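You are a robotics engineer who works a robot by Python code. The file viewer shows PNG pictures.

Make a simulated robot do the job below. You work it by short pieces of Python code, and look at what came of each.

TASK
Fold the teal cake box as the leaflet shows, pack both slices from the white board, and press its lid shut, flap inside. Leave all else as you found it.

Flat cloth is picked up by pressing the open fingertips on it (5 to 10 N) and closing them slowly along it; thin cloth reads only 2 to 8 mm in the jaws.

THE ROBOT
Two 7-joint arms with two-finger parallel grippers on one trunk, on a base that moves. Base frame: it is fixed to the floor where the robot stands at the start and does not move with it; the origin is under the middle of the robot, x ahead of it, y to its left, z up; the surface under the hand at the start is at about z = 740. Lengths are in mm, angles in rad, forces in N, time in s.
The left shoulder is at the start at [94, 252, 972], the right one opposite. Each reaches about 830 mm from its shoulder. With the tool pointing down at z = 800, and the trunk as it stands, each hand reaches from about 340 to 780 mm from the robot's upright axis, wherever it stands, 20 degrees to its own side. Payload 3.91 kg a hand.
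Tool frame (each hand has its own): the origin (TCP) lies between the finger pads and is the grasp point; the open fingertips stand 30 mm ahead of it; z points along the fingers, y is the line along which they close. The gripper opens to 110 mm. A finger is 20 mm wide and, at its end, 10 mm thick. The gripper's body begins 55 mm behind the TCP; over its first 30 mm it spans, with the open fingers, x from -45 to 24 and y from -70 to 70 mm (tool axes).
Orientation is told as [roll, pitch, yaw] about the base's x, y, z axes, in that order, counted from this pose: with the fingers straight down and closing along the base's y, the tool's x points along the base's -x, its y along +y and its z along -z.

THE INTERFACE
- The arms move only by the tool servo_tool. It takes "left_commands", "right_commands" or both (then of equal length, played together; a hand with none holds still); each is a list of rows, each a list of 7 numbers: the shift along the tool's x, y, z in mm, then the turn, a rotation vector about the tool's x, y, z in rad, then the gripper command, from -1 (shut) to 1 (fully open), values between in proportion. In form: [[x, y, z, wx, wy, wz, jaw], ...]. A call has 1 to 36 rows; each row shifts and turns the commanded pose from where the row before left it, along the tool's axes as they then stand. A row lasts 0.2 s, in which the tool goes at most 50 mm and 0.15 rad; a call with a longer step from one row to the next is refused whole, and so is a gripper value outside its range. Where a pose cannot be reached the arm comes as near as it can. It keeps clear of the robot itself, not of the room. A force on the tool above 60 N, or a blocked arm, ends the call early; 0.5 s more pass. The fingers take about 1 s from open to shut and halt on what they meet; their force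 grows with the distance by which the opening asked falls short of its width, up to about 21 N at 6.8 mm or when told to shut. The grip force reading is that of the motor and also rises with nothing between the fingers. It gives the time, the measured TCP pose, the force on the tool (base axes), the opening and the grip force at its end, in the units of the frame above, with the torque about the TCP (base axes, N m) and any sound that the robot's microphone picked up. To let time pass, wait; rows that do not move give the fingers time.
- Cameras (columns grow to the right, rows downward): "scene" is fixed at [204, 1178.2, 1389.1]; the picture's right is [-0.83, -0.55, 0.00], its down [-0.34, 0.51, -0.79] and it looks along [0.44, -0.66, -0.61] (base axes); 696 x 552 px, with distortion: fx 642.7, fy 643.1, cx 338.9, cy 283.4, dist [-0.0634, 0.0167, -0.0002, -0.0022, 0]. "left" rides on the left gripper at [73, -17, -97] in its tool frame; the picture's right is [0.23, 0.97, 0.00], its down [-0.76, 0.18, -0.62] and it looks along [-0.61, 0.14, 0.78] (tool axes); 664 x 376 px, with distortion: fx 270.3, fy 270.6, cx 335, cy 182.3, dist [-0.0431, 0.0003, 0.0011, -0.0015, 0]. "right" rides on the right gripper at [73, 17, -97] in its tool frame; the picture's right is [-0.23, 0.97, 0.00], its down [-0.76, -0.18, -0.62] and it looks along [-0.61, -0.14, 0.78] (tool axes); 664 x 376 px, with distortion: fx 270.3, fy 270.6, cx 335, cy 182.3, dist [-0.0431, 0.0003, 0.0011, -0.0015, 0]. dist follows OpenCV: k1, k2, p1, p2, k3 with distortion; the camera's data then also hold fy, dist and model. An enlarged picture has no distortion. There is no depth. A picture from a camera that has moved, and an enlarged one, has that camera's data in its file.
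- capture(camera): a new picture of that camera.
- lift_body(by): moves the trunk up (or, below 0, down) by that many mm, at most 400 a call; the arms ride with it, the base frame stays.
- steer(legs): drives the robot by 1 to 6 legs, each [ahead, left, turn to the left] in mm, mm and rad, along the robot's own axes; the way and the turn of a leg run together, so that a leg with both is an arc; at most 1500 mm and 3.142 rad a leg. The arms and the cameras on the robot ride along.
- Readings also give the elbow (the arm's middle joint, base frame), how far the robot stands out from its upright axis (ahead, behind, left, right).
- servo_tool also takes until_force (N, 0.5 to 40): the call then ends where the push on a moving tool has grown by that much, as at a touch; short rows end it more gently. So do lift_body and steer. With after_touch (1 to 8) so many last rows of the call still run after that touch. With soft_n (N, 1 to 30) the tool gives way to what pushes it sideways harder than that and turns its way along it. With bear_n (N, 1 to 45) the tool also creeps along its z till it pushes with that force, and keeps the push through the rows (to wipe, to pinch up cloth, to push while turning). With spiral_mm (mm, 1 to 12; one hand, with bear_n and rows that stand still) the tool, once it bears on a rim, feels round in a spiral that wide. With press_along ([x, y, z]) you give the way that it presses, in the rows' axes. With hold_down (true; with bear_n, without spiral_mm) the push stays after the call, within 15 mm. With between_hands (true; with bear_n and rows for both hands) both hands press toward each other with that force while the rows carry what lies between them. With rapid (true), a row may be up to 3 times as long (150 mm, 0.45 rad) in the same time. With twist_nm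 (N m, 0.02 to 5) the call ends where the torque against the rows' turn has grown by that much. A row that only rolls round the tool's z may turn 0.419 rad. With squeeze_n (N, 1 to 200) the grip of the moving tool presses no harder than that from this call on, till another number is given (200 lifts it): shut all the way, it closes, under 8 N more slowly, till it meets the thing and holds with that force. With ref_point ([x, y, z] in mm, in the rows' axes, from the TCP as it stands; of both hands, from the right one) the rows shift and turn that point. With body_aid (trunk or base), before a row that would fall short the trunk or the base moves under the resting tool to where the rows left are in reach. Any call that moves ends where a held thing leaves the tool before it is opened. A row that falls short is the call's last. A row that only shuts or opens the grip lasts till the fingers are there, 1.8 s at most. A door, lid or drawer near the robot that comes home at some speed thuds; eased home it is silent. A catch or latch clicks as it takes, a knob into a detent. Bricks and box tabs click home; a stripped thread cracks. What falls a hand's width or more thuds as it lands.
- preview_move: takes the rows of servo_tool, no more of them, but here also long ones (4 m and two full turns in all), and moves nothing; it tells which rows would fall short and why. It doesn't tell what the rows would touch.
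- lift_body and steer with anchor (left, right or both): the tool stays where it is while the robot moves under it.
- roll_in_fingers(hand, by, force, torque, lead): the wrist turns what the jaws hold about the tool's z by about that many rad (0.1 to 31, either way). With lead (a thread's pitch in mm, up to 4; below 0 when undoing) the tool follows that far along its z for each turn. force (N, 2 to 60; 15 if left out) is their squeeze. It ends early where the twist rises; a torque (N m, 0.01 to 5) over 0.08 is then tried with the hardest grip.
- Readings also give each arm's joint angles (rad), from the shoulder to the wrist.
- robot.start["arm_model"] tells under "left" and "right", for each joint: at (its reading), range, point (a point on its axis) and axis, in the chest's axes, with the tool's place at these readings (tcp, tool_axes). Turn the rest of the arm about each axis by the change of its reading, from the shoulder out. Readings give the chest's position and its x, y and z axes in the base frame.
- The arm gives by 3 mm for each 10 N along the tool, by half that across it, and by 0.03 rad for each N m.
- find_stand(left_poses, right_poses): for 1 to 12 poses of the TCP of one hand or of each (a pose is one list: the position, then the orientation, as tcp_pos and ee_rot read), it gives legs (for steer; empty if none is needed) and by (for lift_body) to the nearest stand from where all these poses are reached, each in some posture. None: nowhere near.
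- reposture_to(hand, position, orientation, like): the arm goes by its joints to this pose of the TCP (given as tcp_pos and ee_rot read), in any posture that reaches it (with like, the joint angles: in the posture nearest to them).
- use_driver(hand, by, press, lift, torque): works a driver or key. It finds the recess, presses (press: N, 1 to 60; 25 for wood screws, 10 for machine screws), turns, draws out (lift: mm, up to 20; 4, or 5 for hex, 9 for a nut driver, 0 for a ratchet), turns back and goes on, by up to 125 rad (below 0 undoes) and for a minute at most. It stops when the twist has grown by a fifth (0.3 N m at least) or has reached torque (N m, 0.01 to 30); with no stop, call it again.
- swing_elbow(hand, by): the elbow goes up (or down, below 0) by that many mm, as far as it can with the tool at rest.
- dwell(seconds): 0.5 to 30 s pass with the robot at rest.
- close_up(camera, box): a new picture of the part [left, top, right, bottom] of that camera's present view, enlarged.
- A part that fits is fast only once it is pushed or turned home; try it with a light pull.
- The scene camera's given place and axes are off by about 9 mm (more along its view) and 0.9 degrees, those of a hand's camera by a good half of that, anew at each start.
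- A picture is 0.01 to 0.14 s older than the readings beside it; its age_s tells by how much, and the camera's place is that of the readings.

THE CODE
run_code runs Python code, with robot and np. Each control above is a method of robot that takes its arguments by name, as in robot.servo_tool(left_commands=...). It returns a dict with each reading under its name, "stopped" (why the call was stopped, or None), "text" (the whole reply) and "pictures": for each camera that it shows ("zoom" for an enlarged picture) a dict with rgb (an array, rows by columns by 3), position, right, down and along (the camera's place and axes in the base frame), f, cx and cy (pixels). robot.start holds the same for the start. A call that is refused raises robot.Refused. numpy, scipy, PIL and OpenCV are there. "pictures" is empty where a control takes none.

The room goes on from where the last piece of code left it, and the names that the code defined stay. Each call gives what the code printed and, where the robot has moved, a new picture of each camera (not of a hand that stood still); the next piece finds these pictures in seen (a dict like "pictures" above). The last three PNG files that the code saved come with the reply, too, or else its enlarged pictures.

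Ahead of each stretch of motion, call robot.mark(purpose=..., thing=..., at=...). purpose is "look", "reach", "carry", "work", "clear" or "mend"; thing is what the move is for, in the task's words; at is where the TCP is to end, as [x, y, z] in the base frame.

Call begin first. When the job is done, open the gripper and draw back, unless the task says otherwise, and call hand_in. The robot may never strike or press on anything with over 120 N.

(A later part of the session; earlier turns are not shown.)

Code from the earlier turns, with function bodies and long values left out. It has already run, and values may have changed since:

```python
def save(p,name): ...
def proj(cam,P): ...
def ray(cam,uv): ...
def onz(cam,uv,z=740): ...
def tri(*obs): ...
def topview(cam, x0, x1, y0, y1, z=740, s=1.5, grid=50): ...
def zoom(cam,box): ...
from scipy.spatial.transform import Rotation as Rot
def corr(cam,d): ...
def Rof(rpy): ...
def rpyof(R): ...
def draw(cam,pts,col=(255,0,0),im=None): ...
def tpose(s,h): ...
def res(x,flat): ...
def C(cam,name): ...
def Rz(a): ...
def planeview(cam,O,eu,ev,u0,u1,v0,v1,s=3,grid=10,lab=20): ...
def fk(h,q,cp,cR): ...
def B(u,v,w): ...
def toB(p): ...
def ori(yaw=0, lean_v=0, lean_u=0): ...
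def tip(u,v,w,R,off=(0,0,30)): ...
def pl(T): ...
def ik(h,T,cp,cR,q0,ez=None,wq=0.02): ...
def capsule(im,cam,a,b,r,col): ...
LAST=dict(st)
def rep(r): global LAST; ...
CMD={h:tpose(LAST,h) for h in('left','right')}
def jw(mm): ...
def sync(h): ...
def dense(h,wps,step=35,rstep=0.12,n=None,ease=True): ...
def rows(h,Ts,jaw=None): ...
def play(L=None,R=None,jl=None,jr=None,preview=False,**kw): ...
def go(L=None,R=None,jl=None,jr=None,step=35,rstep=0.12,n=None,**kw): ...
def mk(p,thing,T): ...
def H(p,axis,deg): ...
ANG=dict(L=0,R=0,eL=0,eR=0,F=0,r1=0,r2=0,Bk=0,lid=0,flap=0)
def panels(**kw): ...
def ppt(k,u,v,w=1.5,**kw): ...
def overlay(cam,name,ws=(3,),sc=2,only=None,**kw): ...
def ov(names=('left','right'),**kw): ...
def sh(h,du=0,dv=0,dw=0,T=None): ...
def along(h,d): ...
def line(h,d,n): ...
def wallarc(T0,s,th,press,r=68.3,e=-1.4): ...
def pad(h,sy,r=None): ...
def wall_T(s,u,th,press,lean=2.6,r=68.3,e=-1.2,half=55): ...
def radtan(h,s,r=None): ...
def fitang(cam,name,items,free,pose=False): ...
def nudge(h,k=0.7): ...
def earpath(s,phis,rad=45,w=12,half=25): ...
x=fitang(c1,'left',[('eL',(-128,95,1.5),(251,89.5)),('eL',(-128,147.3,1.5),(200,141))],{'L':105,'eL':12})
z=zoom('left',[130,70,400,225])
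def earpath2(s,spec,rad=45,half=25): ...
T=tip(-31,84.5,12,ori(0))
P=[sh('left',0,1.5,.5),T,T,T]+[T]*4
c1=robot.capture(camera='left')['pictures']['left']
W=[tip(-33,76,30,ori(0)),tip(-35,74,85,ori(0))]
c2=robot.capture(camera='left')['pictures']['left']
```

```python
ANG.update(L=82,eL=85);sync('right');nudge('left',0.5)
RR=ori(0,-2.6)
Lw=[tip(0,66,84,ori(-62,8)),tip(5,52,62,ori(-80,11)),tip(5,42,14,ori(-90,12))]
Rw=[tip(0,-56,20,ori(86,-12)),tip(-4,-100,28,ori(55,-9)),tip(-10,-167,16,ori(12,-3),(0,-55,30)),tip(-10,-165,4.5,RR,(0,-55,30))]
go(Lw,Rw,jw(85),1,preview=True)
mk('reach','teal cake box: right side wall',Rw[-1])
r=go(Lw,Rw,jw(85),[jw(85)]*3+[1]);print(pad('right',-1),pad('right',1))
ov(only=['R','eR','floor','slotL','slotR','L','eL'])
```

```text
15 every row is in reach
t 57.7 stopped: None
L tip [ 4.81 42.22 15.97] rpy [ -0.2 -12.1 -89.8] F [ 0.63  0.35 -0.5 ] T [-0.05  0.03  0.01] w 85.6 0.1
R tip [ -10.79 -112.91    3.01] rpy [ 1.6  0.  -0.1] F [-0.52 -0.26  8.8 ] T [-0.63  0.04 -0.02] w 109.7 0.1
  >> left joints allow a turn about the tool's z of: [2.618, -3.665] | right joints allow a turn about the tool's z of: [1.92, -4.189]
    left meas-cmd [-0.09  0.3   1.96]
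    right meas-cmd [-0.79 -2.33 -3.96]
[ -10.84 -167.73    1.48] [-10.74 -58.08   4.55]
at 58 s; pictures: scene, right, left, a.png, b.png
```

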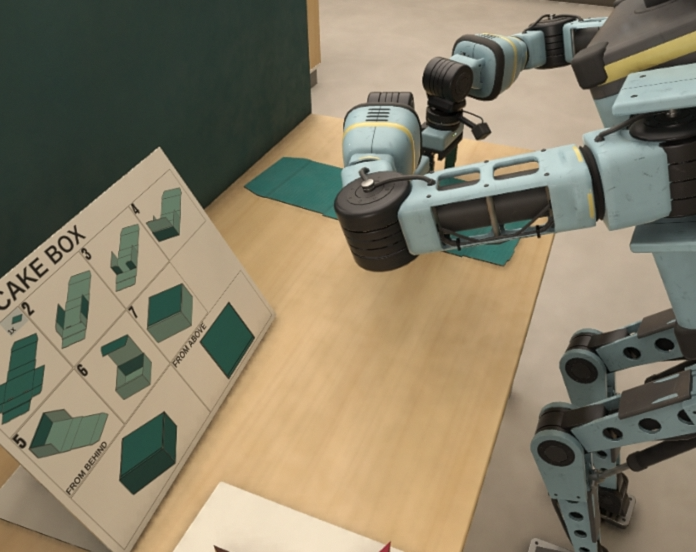

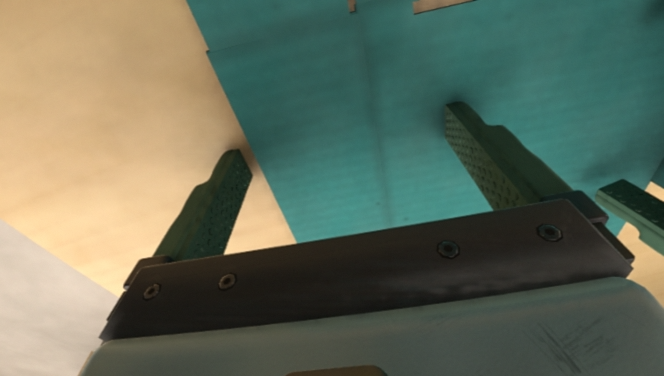

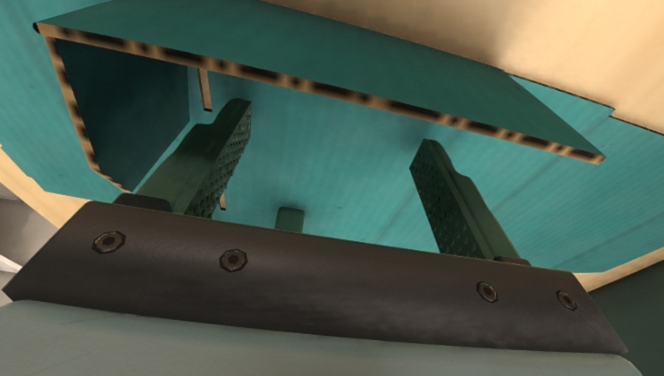

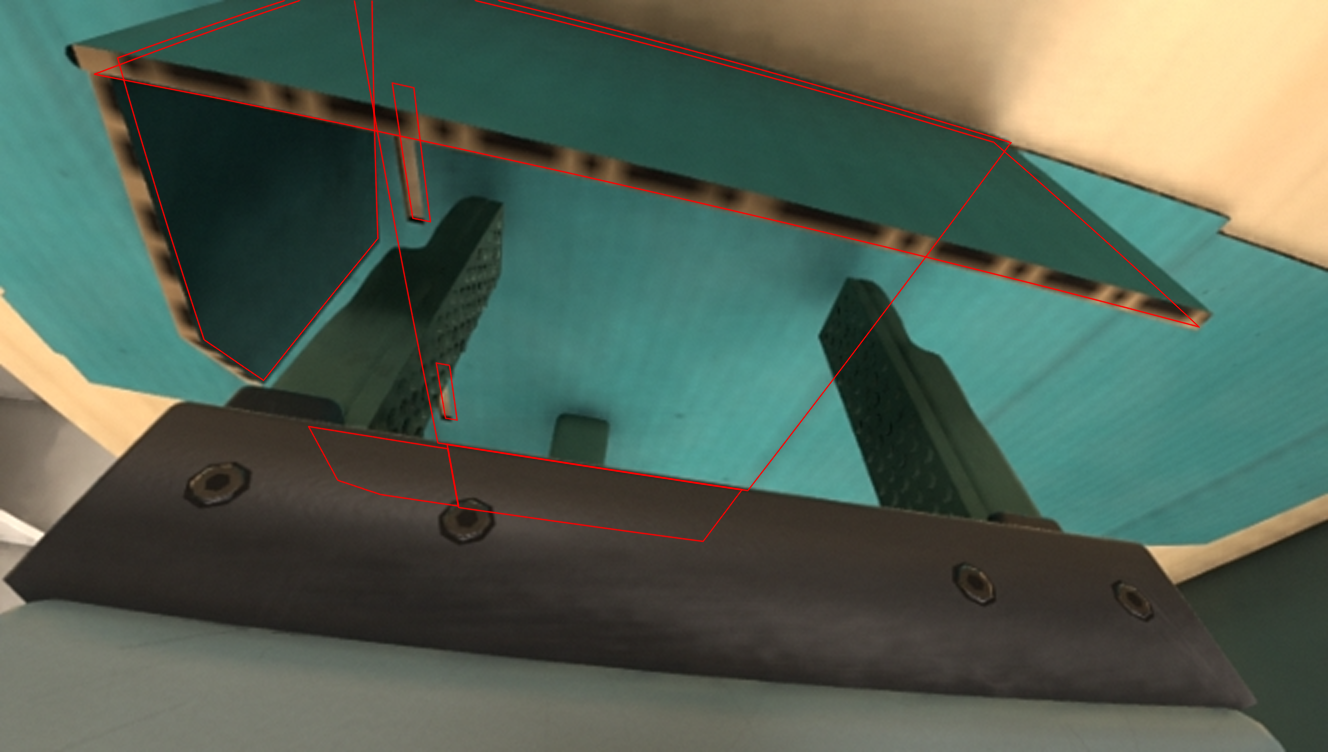

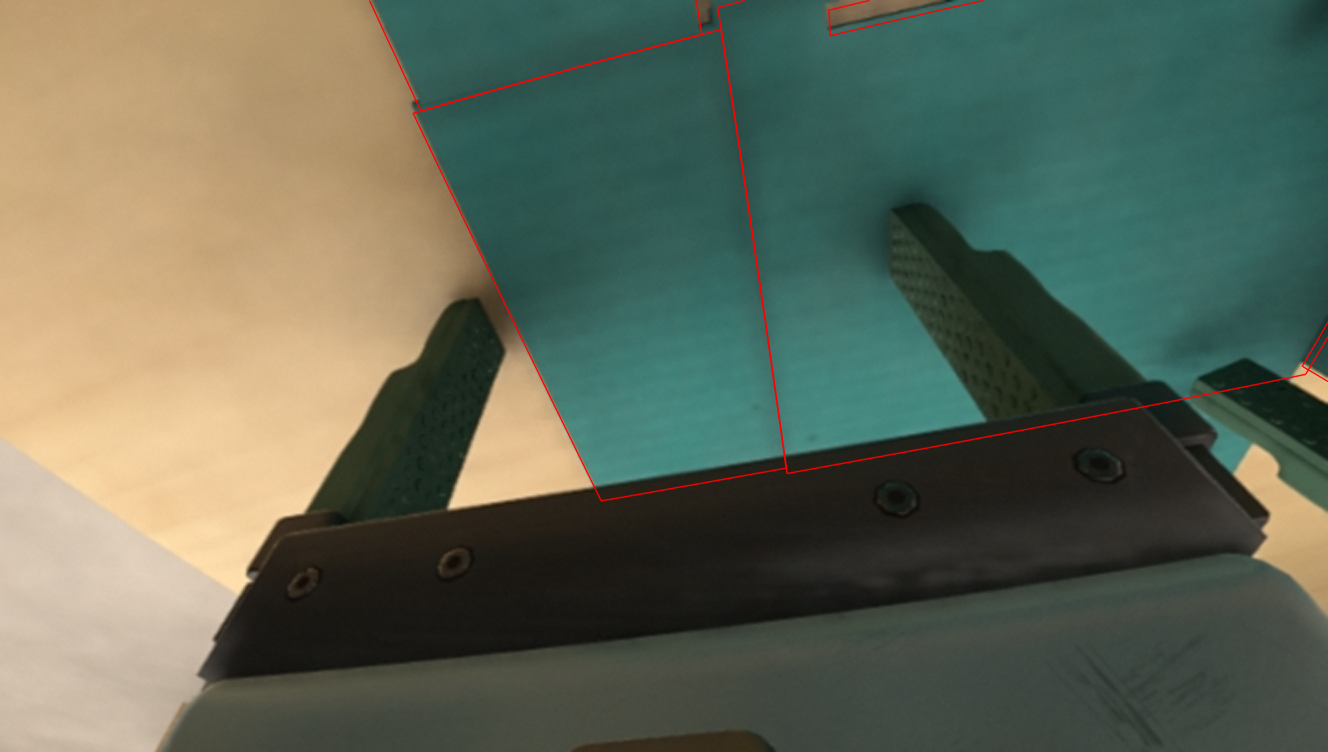

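```python
def est(h):
    p,R=tpose(LAST,h);F=np.array(LAST[h+'_force']);Tq=np.array(LAST[h+'_wrist_torque'])
    return p-R@(np.array([.15,.15,.3])*(R.T@F)), Rot.from_rotvec(-0.03*Tq).as_matrix()@R
def sync(h): CMD[h]=est(h)
def nudge(h,k=0.5):
    p,R=est(h);CMD[h]=(CMD[h][0]+k*(p-CMD[h][0]),CMD[h][1]@Rot.from_rotvec(k*Rot.from_matrix(CMD[h][1].T@R).as_rotvec()).as_matrix())
sync('right');nudge('left')
P=dense('left',[tip(6,38,7.5,ori(-90,18))],n=3)
mk('work','teal cake box: hold the floor down',P[-1])
r=play(L=P,bear_n=24,hold_down=True,press_along=[float(a) for a in P[-1][1].T@[0,0,-1]])
P=[tip(-10,v,0.7,RR,(0,-55,30)) for v in(-166,-162,-158.5,-156.5,-155.3)]
mk('work','teal cake box: right side wall',P[-1])
r=play(R=P);radtan('right',-1)
save(zoom('right',[180,115,310,189]),'a.png')
```

```text
t 58.6 stopped: None
L tip [ 5.45 42.28  5.42] rpy [  0.  -17.7 -89.8] F [-5.    5.49 25.3 ] T [0.15 0.3  0.08] w 85.5 0.1
R tip [ -10.97 -112.91    3.11] rpy [ 1.5 -0.2 -0.1] F [ 1.55 -2.02  9.2 ] T [-0.59  0.03  0.02] w 109.7 0.1
  >> left joints allow a turn about the tool's z of: [2.618, -3.84]
    left meas-cmd [-0.58  4.13 -2.03]
t 59.7 stopped: None
L tip [ 5.48 42.2   5.41] rpy [ -0.1 -17.6 -89.8] F [-6.8   9.64 25.4 ] T [0.28 0.25 0.02] w 85.5 0.0
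R tip [ -10.61 -105.69    0.91] rpy [ 1.4 -0.1 -0.1] F [  0.76 -15.3    4.2 ] T [-0.42 -0.01  0.15] w 109.7 0.1
  >> right joints allow a turn about the tool's z of: [1.745, -4.189]
    right meas-cmd [-0.64 -4.72 -2.26]
pad [ -10.72 -160.52   -0.46] r 69.5 ang -1.7 Fr 15.2 Ft -4.7
at 60 s; pictures: scene, right, left, a.png
```

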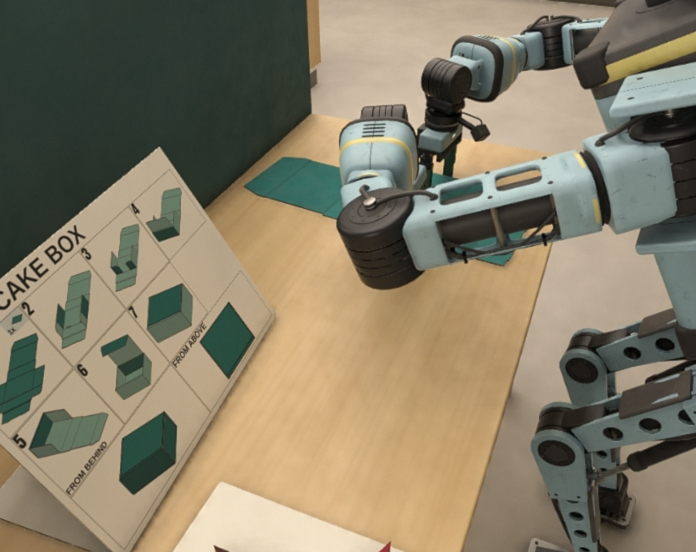

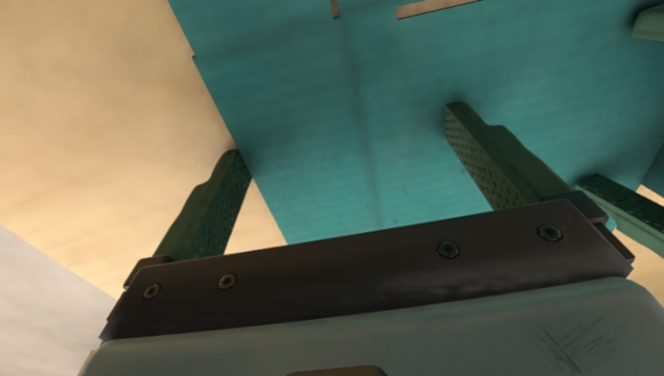

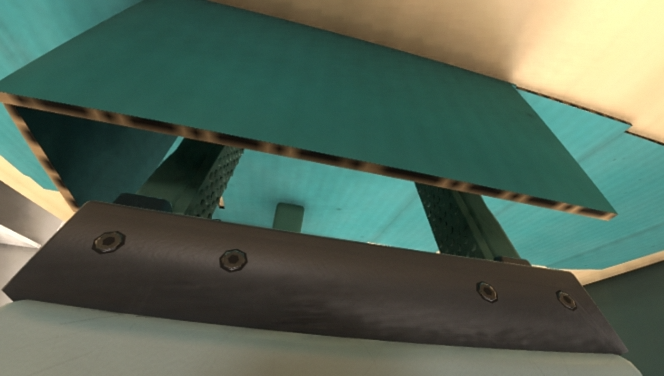

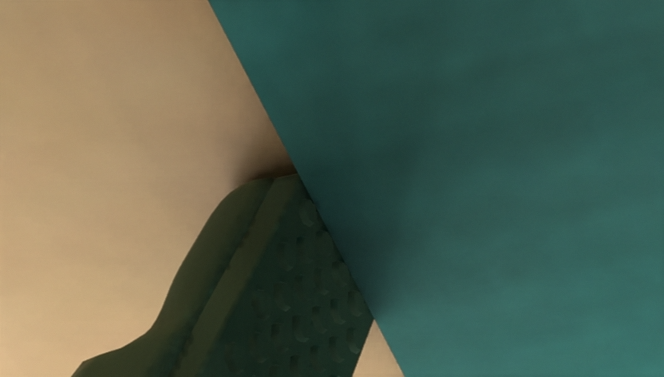

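```python
CMD['right']=sh('right',0,1.5,-2)
P=[wall_T(-1,-10,a,5) for a in (1,3,6,10,14,19,24,30,36,42,48,52)]
mk('work','teal cake box: right side wall',P[-1])
r=play(R=P);radtan('right',-1)
save(zoom('right',[180,115,310,189]),'a.png')
```

```text
t 62.4 stopped: None
L tip [ 5.69 42.26  5.42] rpy [ -0.1 -17.7 -89.8] F [-5.36  7.42 24.5 ] T [ 0.21  0.24 -0.01] w 85.5 0.1
R tip [-11.49 -79.49  55.91] rpy [ 1.1 -0.3 -0.1] F [ 1.79 -8.16  6.2 ] T [-0.58 -0.06  0.11] w 109.7 0.4
  >> right joints allow a turn about the tool's z of: [1.745, -4.363]
    right meas-cmd [-1.67 -2.75  2.69]
pad [ -11.54 -134.32   54.81] r 68.6 ang 50.8 Fr 10.0 Ft 2.4
at 62 s; pictures: scene, right, a.png
```

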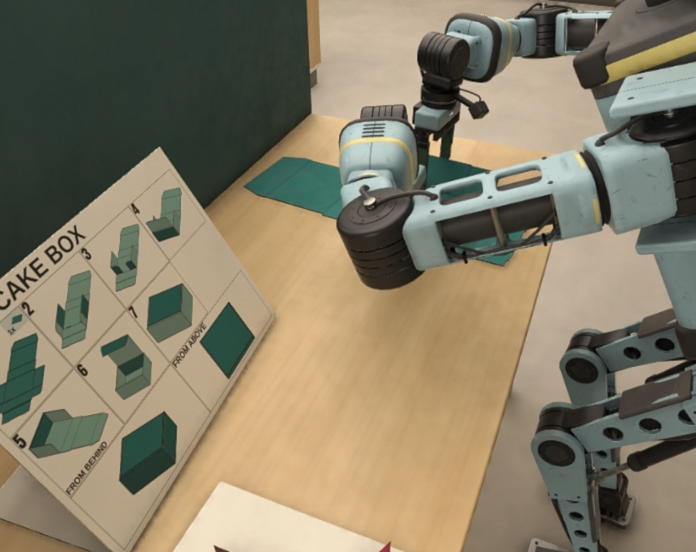

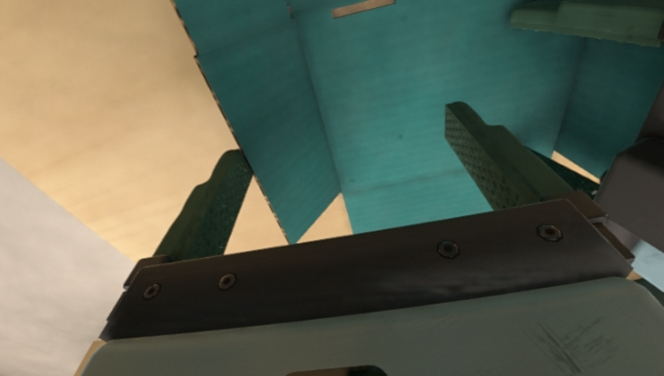

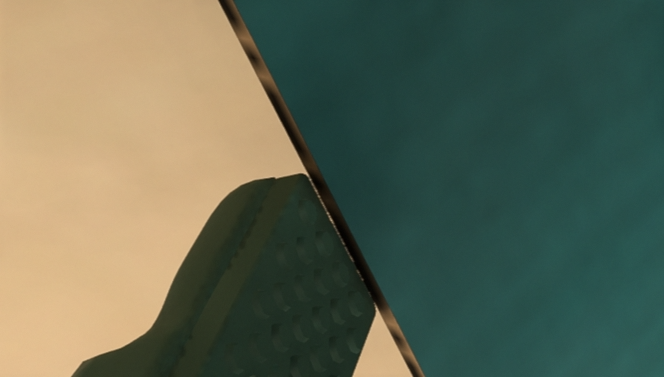

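```python
A=[(58,55),(64,55),(70,55),(75,55),(79,55),(83,50.5),(87,46),(91,41.5),(95,37),(99,32.5),(103,28),(107,23.5),(110,20)]
P=[wall_T(-1,-10,a,4.6,min(4,2.6+(a-52)*.06),half=hf) for a,hf in A]
J=[jw(2*hf) for a,hf in A]
mk('work','teal cake box: right side wall',P[-1])
r=play(R=P,jr=J);radtan('right',-1)
save(zoom('right',[230,100,400,196]),'a.png')
```

```text
t 65.6 stopped: None
L tip [ 5.81 42.19  5.44] rpy [  0.  -17.8 -90.1] F [-4.54  6.26 23.6 ] T [ 0.18  0.29 -0.06] w 85.5 0.0
R tip [-11.78 -49.    66.67] rpy [ 3.8 -0.4 -0.2] F [1.79 1.07 8.9 ] T [-0.14  0.04  0.05] w 39.3 0.1
  >> right joints allow a turn about the tool's z of: [1.745, -4.363]
    right meas-cmd [-1.99  1.5   3.41]
pad [-11.83 -68.61  65.37] r 67.6 ang 109.3 Fr 8.8 Ft 1.9
at 66 s; pictures: scene, right, a.png
```

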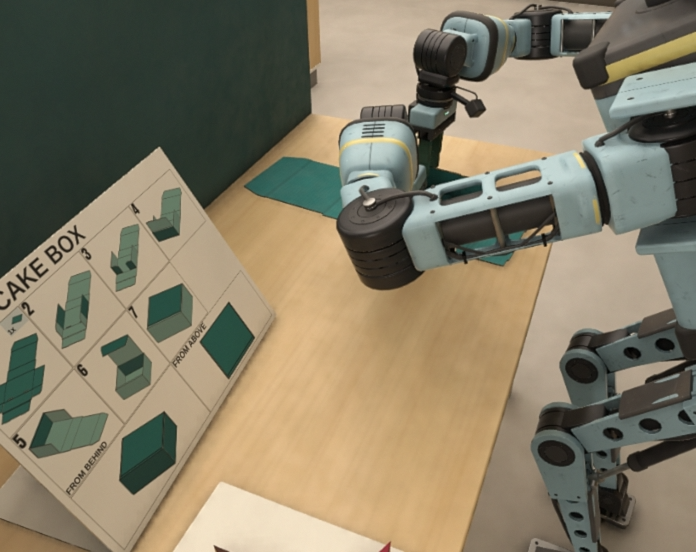

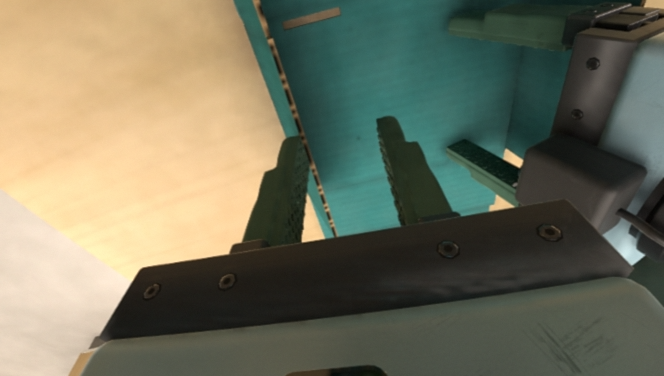

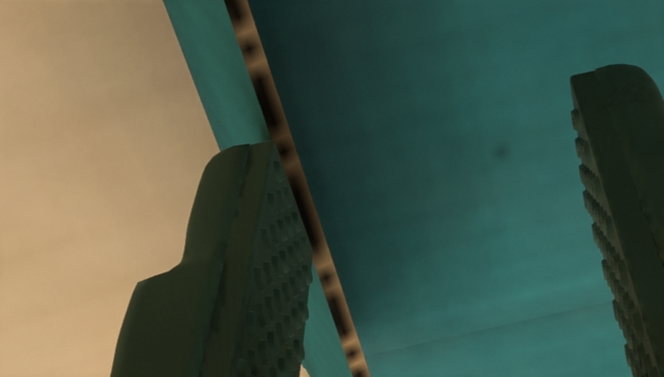

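```python
P=[wall_T(-1,-10,a,p,l,e=-1.6,half=20) for a,p,l in[(114,4.6,9),(119,4.6,15),(124,5,20),(128,7,23),(130,10,24)]]
mk('work','teal cake box: crease the right side wall',P[-1])
r=play(R=P,until_force=9);radtan('right',-1)
c1=robot.capture(camera='right')['pictures']['right'];save(overlay(c1,'right',ws=(0,),R=130,only=['R','eR','floor']),'a.png')
save(zoom('scene',[390,140,520,240]),'b.png')
```

```text
t 67.0 stopped: None
L tip [ 5.8  42.09  5.44] rpy [  0.  -17.8 -90.1] F [-4.93  6.49 24.2 ] T [ 0.2   0.28 -0.03] w 85.5 0.0
R tip [-12.6  -38.87  55.93] rpy [23.7 -0.1  0.2] F [-0.68  0.25  3.2 ] T [-0.03 -0.02  0.01] w 39.9 0.0
  >> right joints allow a turn about the tool's z of: [1.745, -4.189]
    right meas-cmd [-2.59 -2.25  0.57]
pad [-12.54 -57.13  47.91] r 57.4 ang 126.2 Fr 2.7 Ft 1.7
at 67 s; pictures: scene, right, a.png, b.png
```

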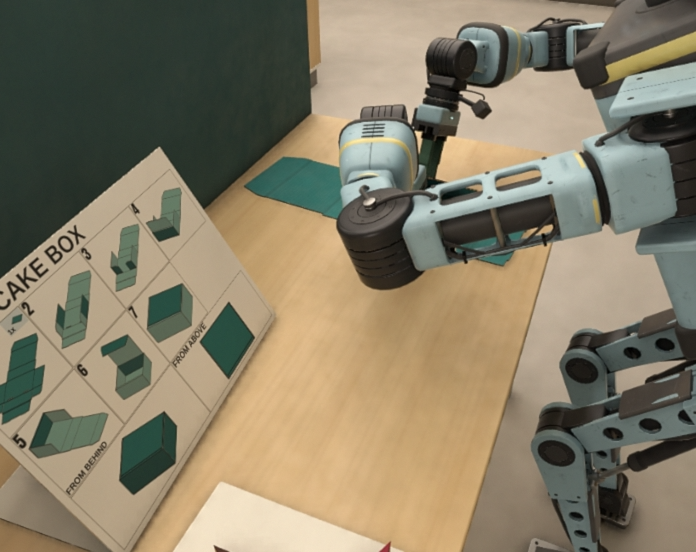

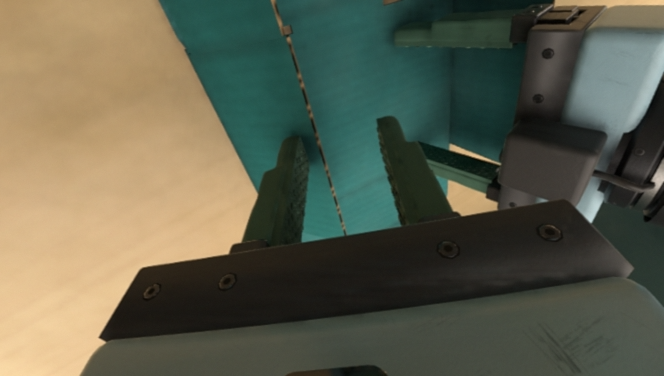

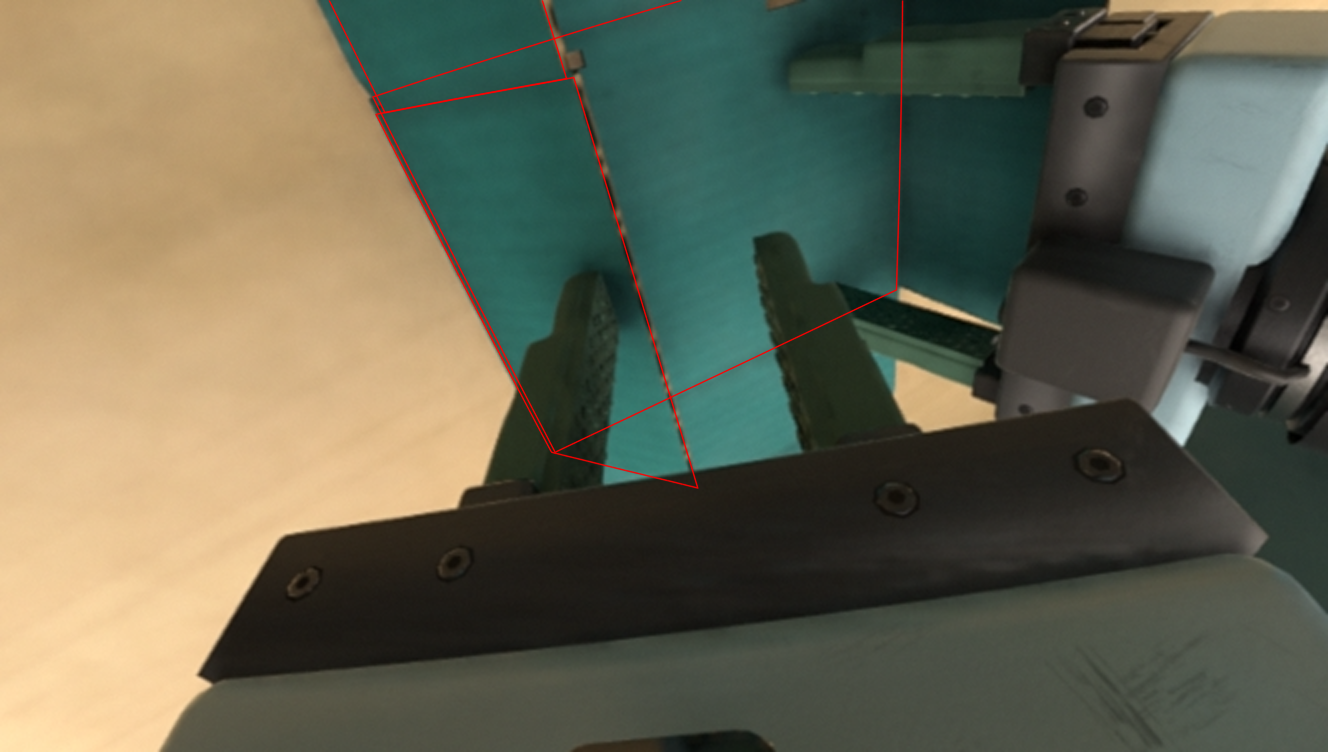

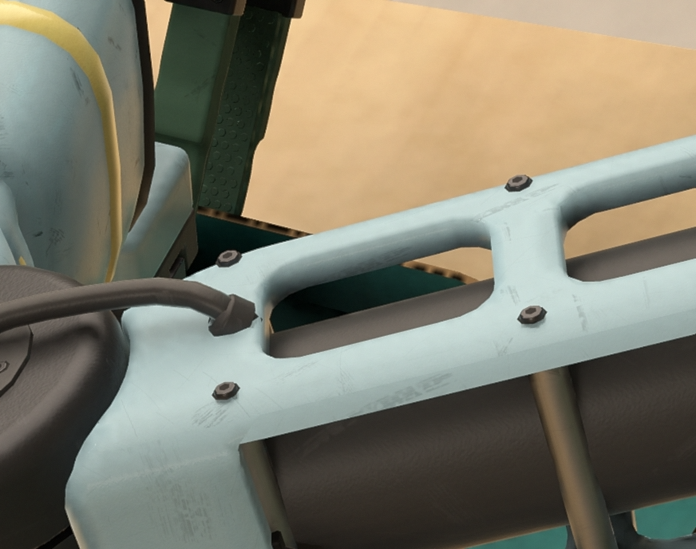

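```python
P=[wall_T(-1,-10,a,10,25,e=-1.6,half=20) for a in(133,136,139,142,145,147)]
mk('work','teal cake box: crease the right side wall',P[-1])
r=play(R=P,until_force=3);radtan('right',-1)
c1=robot.capture(camera='right')['pictures']['right'];save(overlay(c1,'right',ws=(0,),R=147,only=['R','eR','floor']),'a.png')
```

```text
t 68.5 stopped: stopped in row 5 (right hand): the force on the tool changed by as much as was asked; the commanded pose now lies on the row's line, as far along as the tool got
L tip [ 5.9  42.09  5.44] rpy [  0.  -17.8 -90.1] F [-4.91  6.69 24.3 ] T [ 0.22  0.24 -0.07] w 85.5 0.0
R tip [-13.17 -32.5   50.72] rpy [24.6  0.   0.1] F [-1.52 -1.59  1.5 ] T [-0.1   0.05 -0.04] w 39.8 1.1
  >> right joints allow a turn about the tool's z of: [1.745, -4.189] | stopped in row 5 (right hand): the force on the tool changed by as much as was asked; the commanded pose now lies on the row's line, as far along as the tool got
    right meas-cmd [-3.15 -7.45  7.66]
pad [-13.14 -50.59  42.44] r 57.5 ang 134.7 Fr -0.1 Ft 2.2
at 68 s; pictures: scene, right, a.png
```

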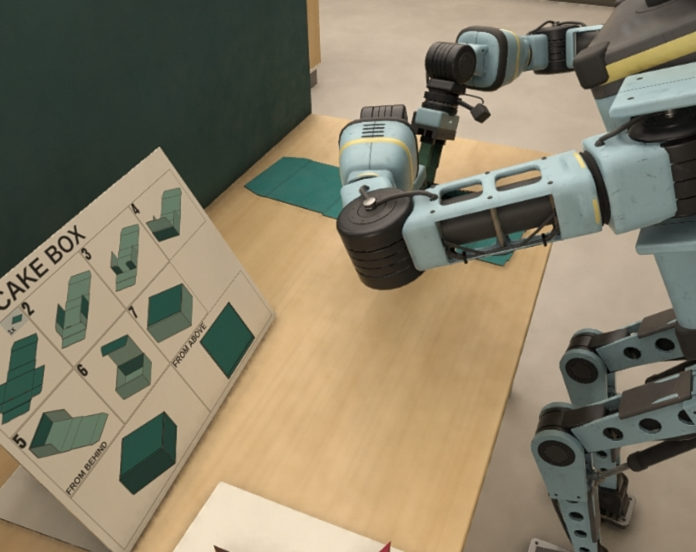

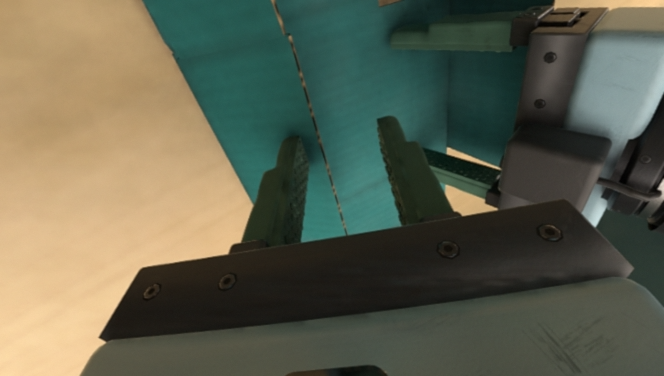

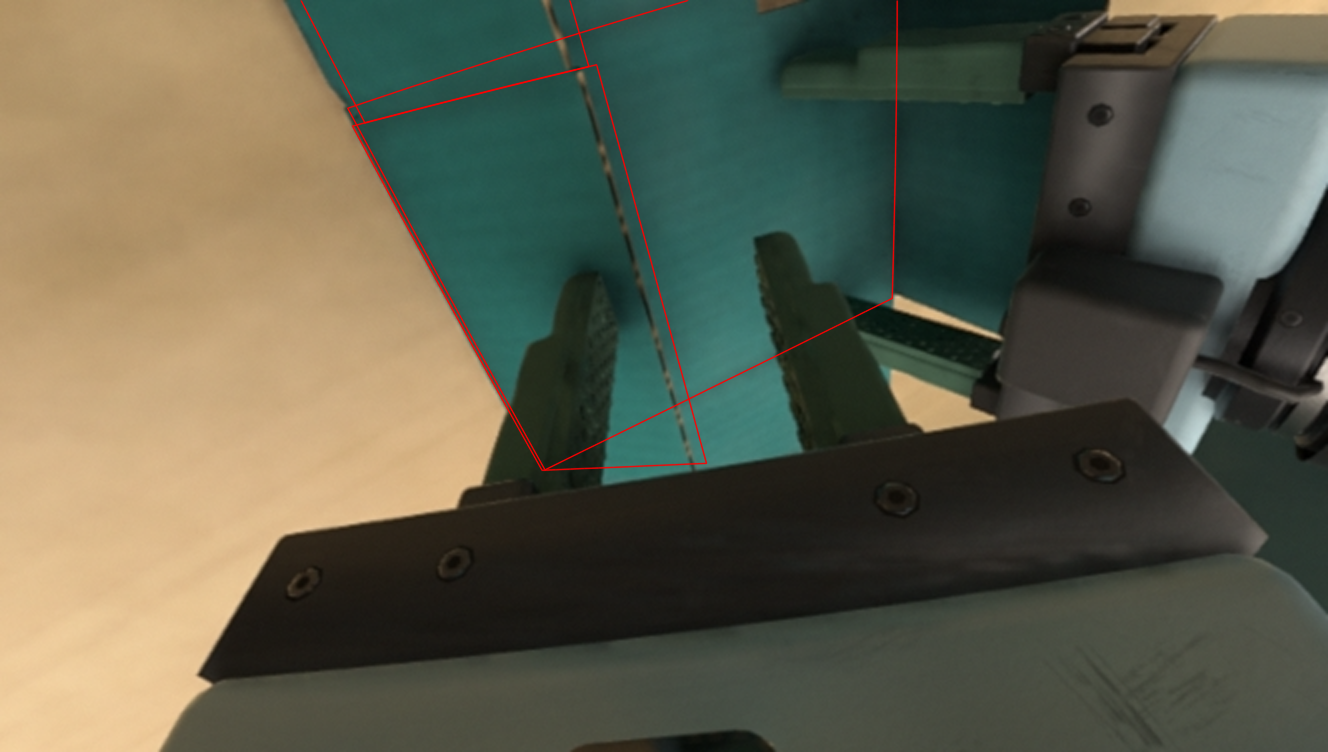

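```python
def earT(s,f,l,w,half,rad=45): return tip(-68-rad*np.cos(np.radians(f)),s*(91-rad*np.sin(np.radians(f))+7),w,ori(0,s*l),(0,-s*half,30))
W=[tip(-13,-58,66,ori(0,-20)),tip(-22,-92,76,ori(0,-17)),tip(-70,-140,84,ori(0,-16)),tip(-108,-146,60,ori(0,-16),(0,15,30)),tip(-112,-126,15,ori(0,-14),(0,15,30))]
mk('reach','teal cake box: right ear',W[-1])
r=go(R=W,jr=jw(30),step=24)
c1=robot.capture(camera='right')['pictures']['right'];save(overlay(c1,'right',ws=(0,),R=68,only=['R','eR','floor']),'a.png')
```

```text
t 71.8 stopped: None
L tip [ 5.79 41.84  5.26] rpy [  0.  -17.9 -90.1] F [-4.24  6.34 23.7 ] T [ 0.21  0.27 -0.1 ] w 85.5 0.1
R tip [-111.66 -140.48   12.5 ] rpy [14.1 -0.1  0. ] F [ 0.26  0.78 -0.3 ] T [ 0.    0.   -0.02] w 30.0 0.1
  >> right joints allow a turn about the tool's z of: [1.745, -4.363]
    right meas-cmd [0.28 0.03 1.12]
at 72 s; pictures: scene, right, a.png
```

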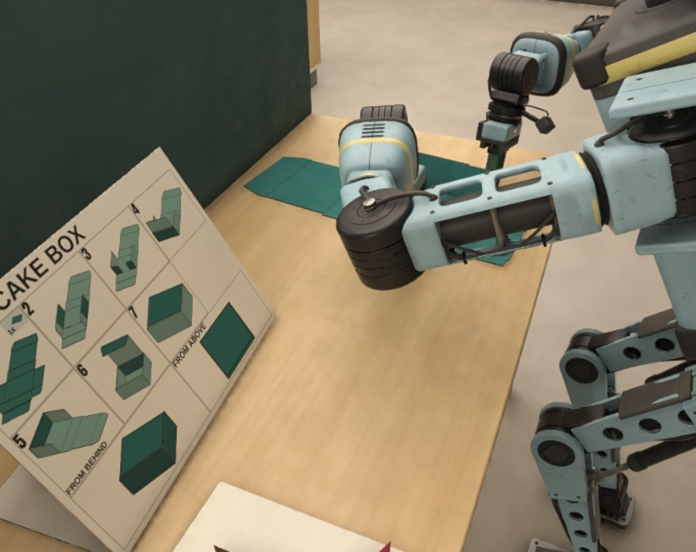

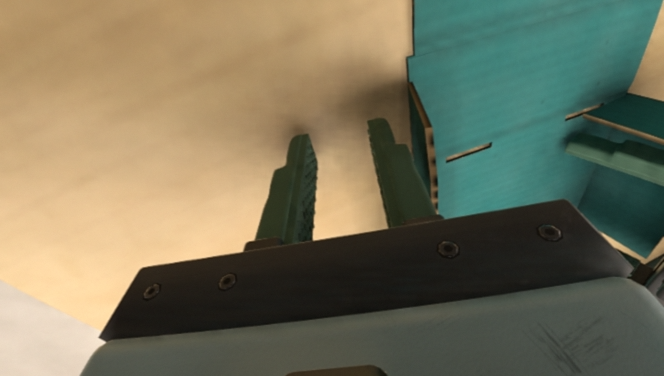

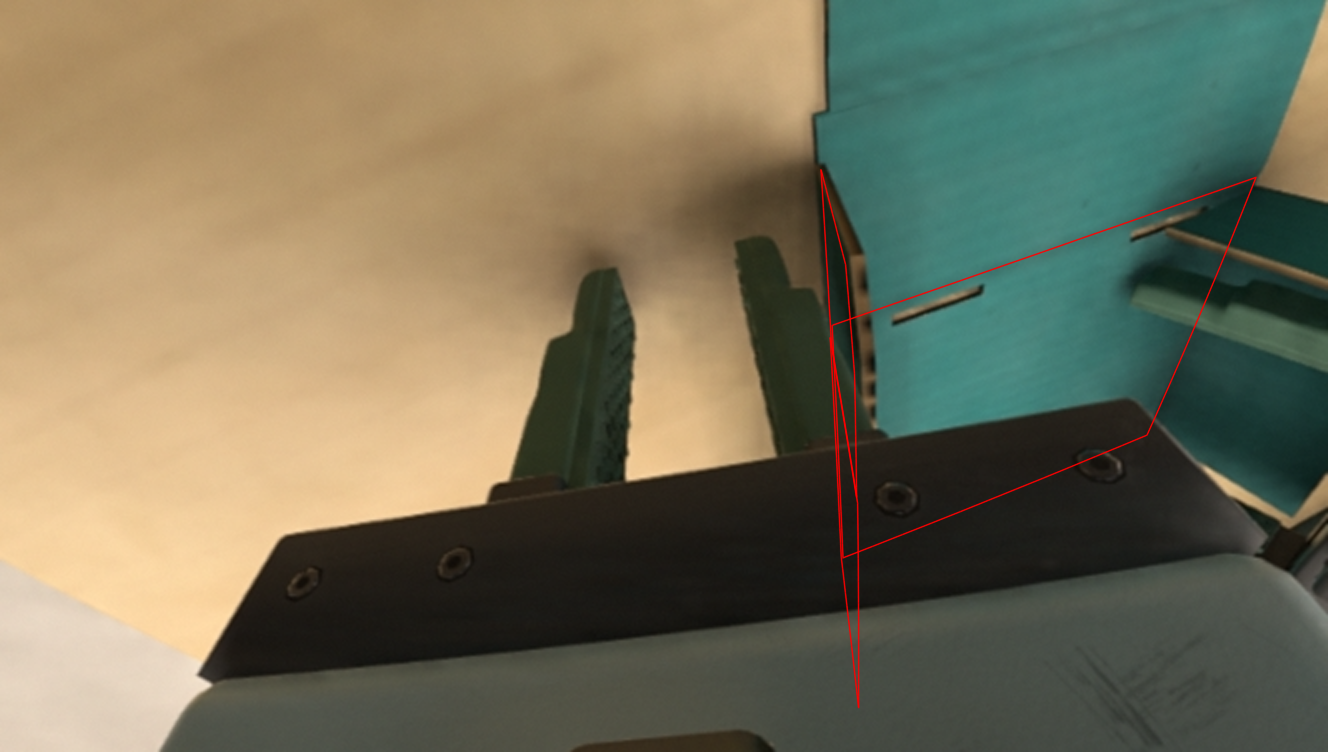

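```python
sp=[(-20,14,15,15),(-5,14,15,15),(8,14,15,15),(21,14,16,15),(35,13,17,15),(50,10,17,20),(66,6,15,25),(82,2,13,27),(98,0,12,28),(114,0,12,28)]
P=[earT(-1,*a) for a in sp]+[tip(-41,-85.5,12,ori(0)),tip(-31,-85,12,ori(0))]
mk('work','teal cake box: right ear',P[-1])
r=play(R=P,jr=[jw(2*a[3]) for a in sp]+[jw(52),jw(46)],until_force=9)
c1=robot.capture(camera='right')['pictures']['right'];save(overlay(c1,'right',R=84,eR=147,only=['R','eR','floor']),'a.png')
```

```text
t 77.5 stopped: None
L tip [ 6.07 41.62  5.26] rpy [  0.  -17.9 -90.1] F [-4.11  5.42 25.  ] T [ 0.16  0.27 -0.06] w 85.5 0.1
R tip [-25.77 -84.66  11.6 ] rpy [0.3 0.  0.1] F [-1.43 -0.39  0.1 ] T [0.02 0.01 0.01] w 46.3 0.0
  >> right joints allow a turn about the tool's z of: [1.745, -4.363]
    right meas-cmd [ 5.23  0.16 -0.4 ]
at 78 s; pictures: scene, right, a.png
```

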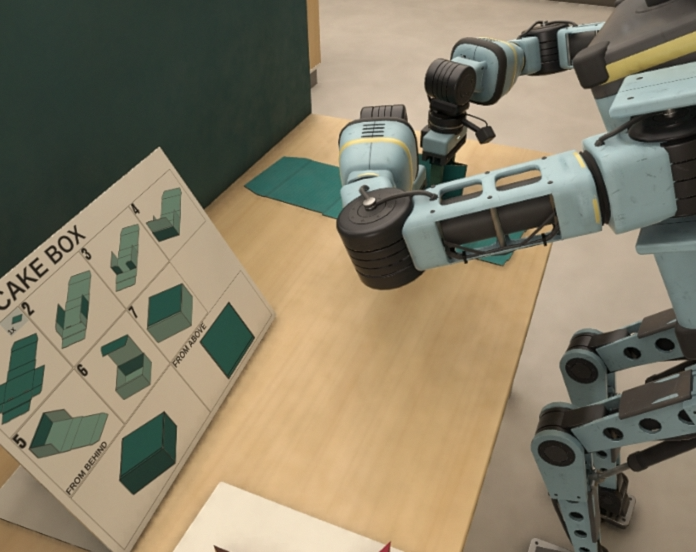

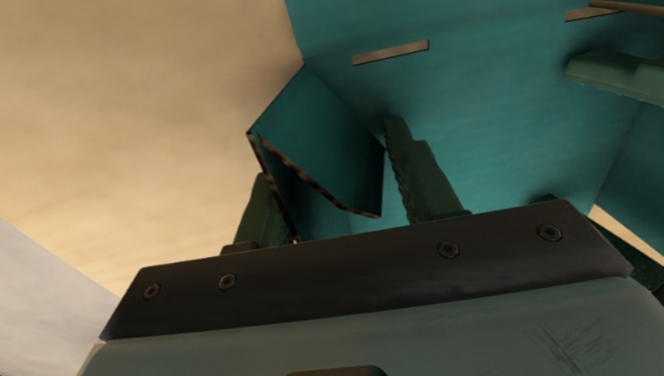

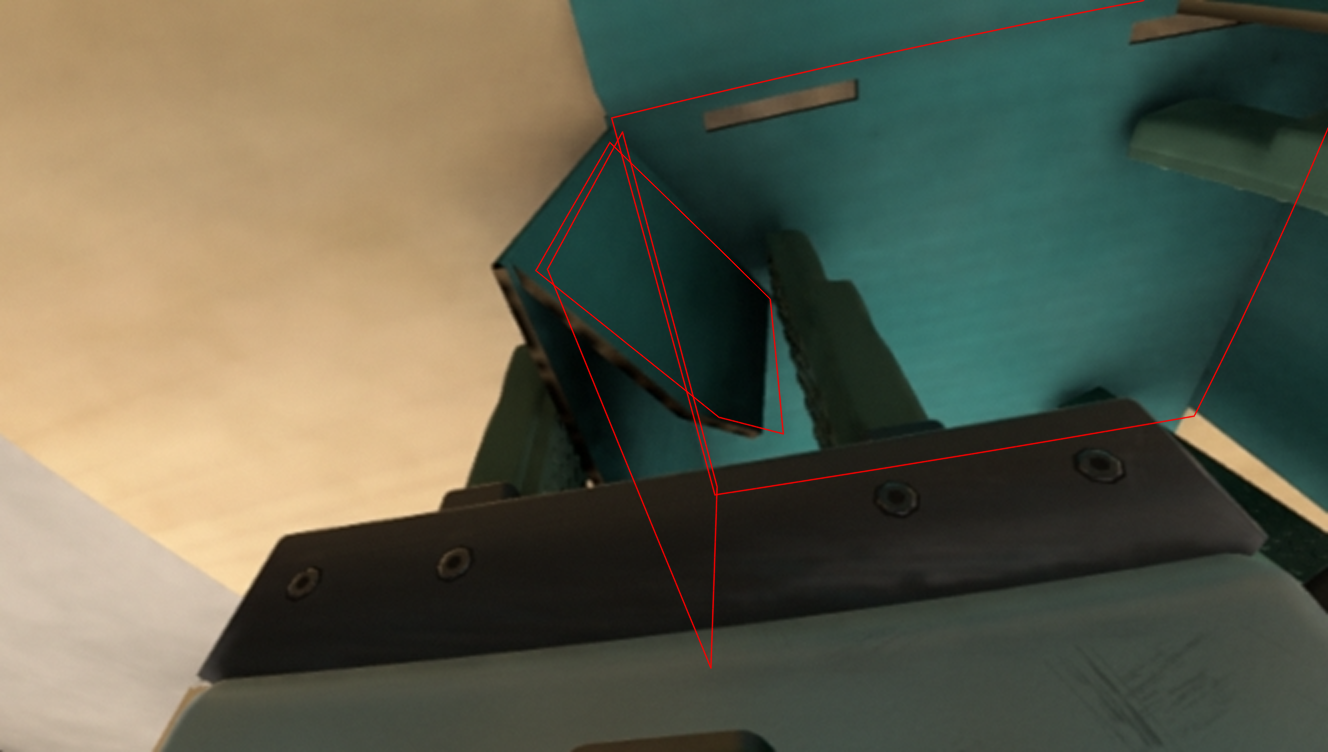

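```python
nudge('right',0.9)
T=tip(-30,-85,12,ori(0))
P=[sh('right',-2,0,0),T,T,T]+[T]*3
mk('work','teal cake box: right ear',T)
r=play(R=P,jr=[jw(a) for a in(38,29,22,18)])
c1=robot.capture(camera='right')['pictures']['right'];save(overlay(c1,'right',R=88,eR=164,only=['R','eR','floor']),'a.png')
W=[tip(-32,-88,30,ori(0)),tip(-30,-100,90,ori(0))]
mk('clear','teal cake box: right ear',W[-1])
r=go(R=W,jr=[jw(a) for a in(40,60,70)],step=18)
c2=robot.capture(camera='right')['pictures']['right'];save(overlay(c2,'right',R=70,eR=85,only=['R','eR','floor']),'b.png')
```

```text
t 79.8 stopped: None
L tip [ 6.07 41.52  5.26] rpy [  0.  -17.9 -90.1] F [-4.08  5.72 23.2 ] T [ 0.22  0.23 -0.01] w 85.5 0.0
R tip [-33.31 -85.67  12.9 ] rpy [-0.2 -0.1 -0.5] F [-0.23 -3.09  0.  ] T [-0.06  0.02  0.02] w 17.7 1.5
  >> right joints allow a turn about the tool's z of: [1.745, -4.363]
    right meas-cmd [-3.34 -0.58  0.9 ]
t 81.4 stopped: None
L tip [ 6.16 41.45  5.28] rpy [  0.  -18.  -90.1] F [-3.15  4.75 24.1 ] T [ 0.18  0.25 -0.07] w 85.5 0.0
R tip [-34.2  -98.97  91.3 ] rpy [ 0.3 -0.1 -0.3] F [ 0.38 -0.23  0.3 ] T [ 0.01 -0.02 -0.01] w 69.6 0.0
  >> right joints allow a turn about the tool's z of: [1.571, -4.363]
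    right meas-cmd [-4.26  0.85  1.3 ]
at 81 s; pictures: scene, right, a.png, b.png
```

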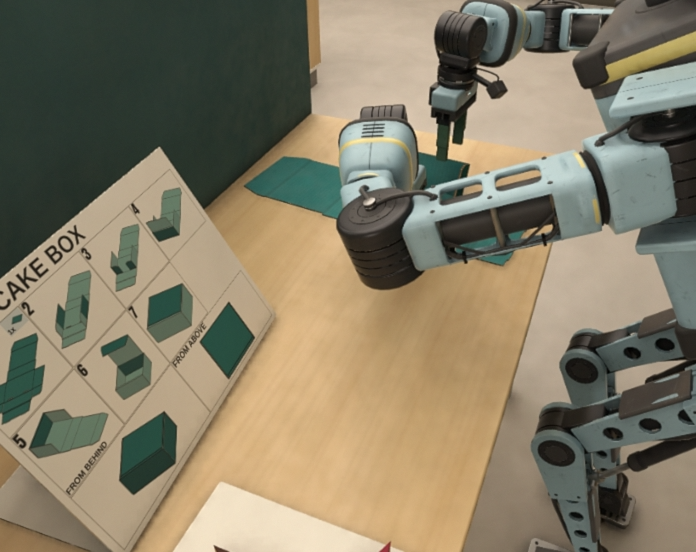

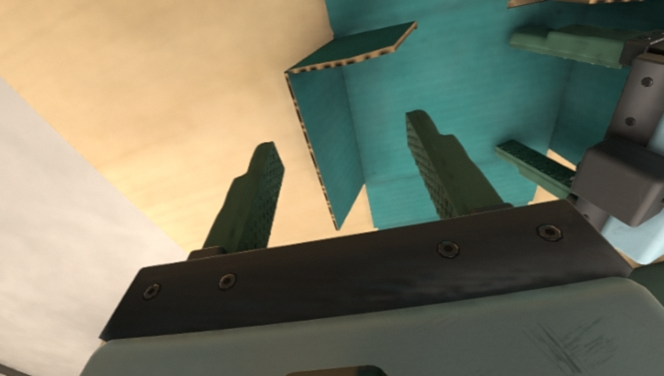

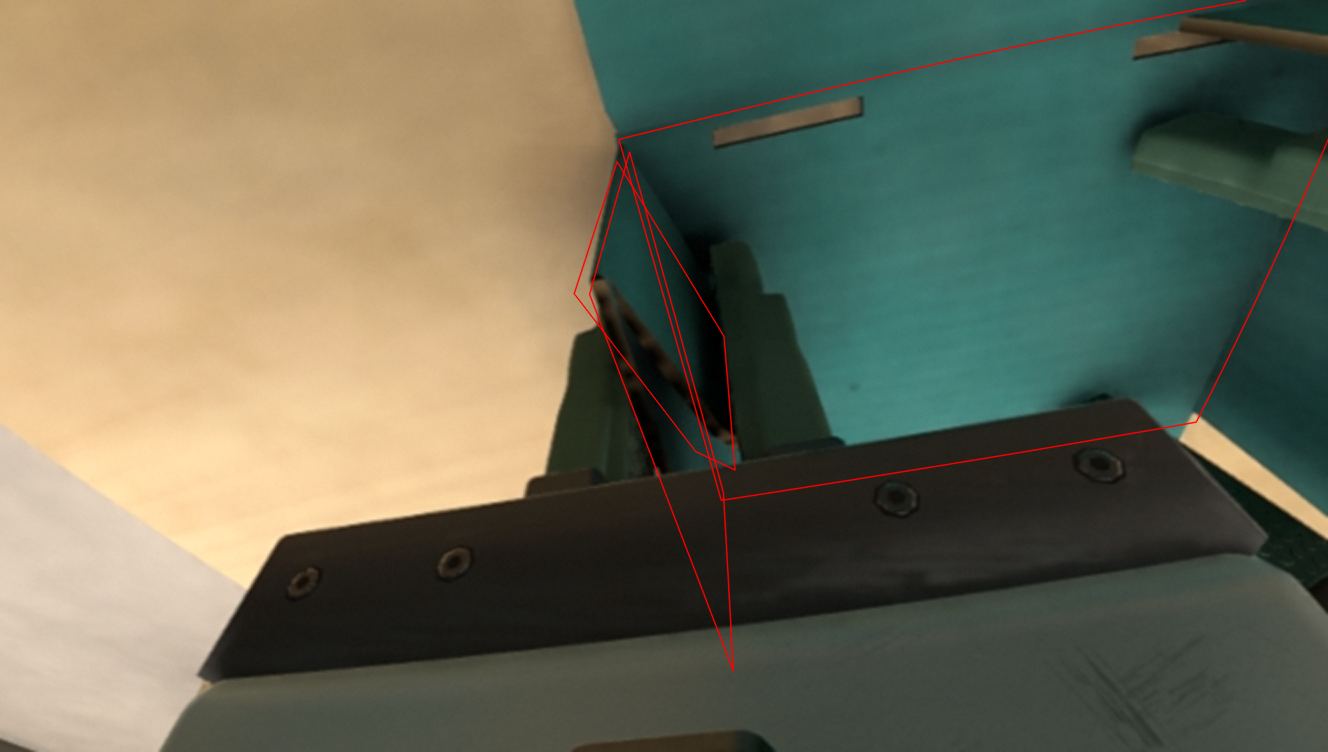

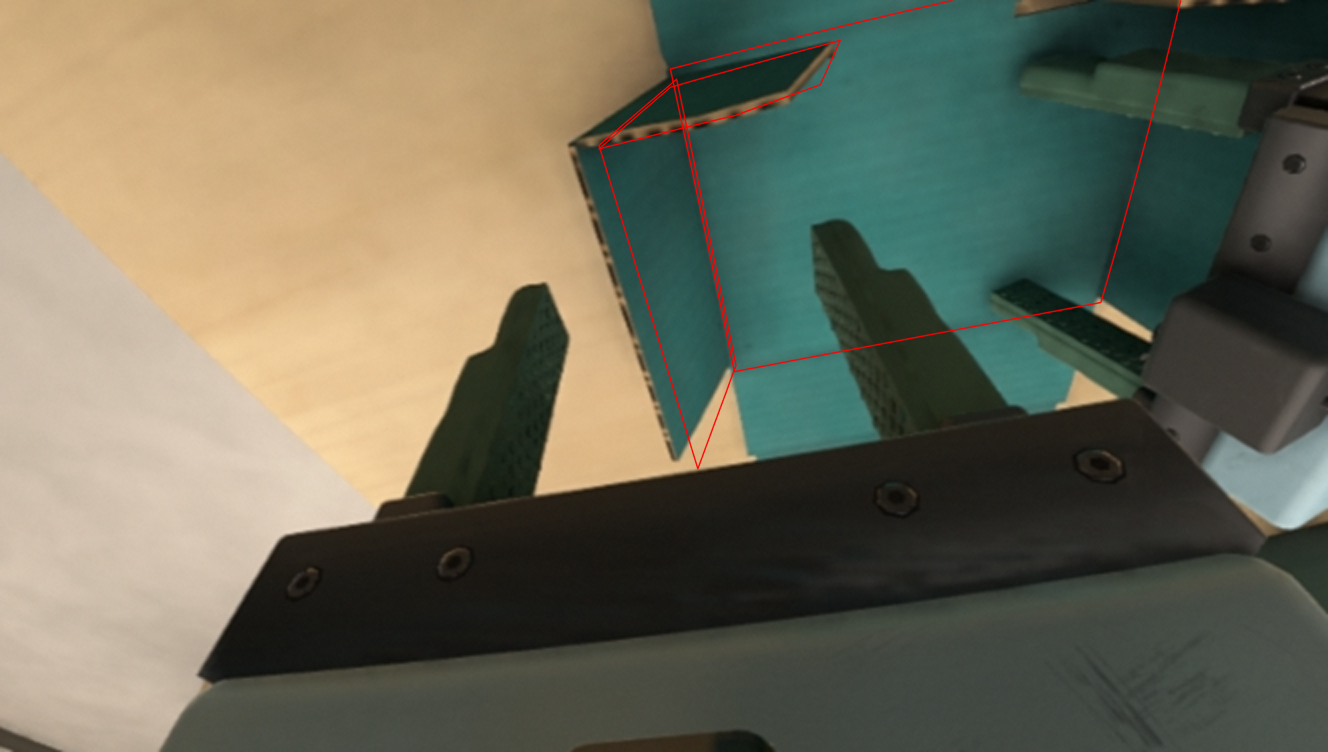

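```python
ANG.update(R=64,eR=85);nudge('right',0.9)
W=[tip(0,-100,92,ori(90,0,5)),tip(30,-94,88,ori(170,0,22)),tip(30,-90,55,ori(180,0,25)),tip(28,-72,22,ori(180,0,25)),tip(28,-57.5,13,ori(180,0,25))]
go(R=W,jr=jw(70),step=22,rstep=0.145,preview=True)
```

```text
26 every row is in reach
at 81 s; pictures: scene
```

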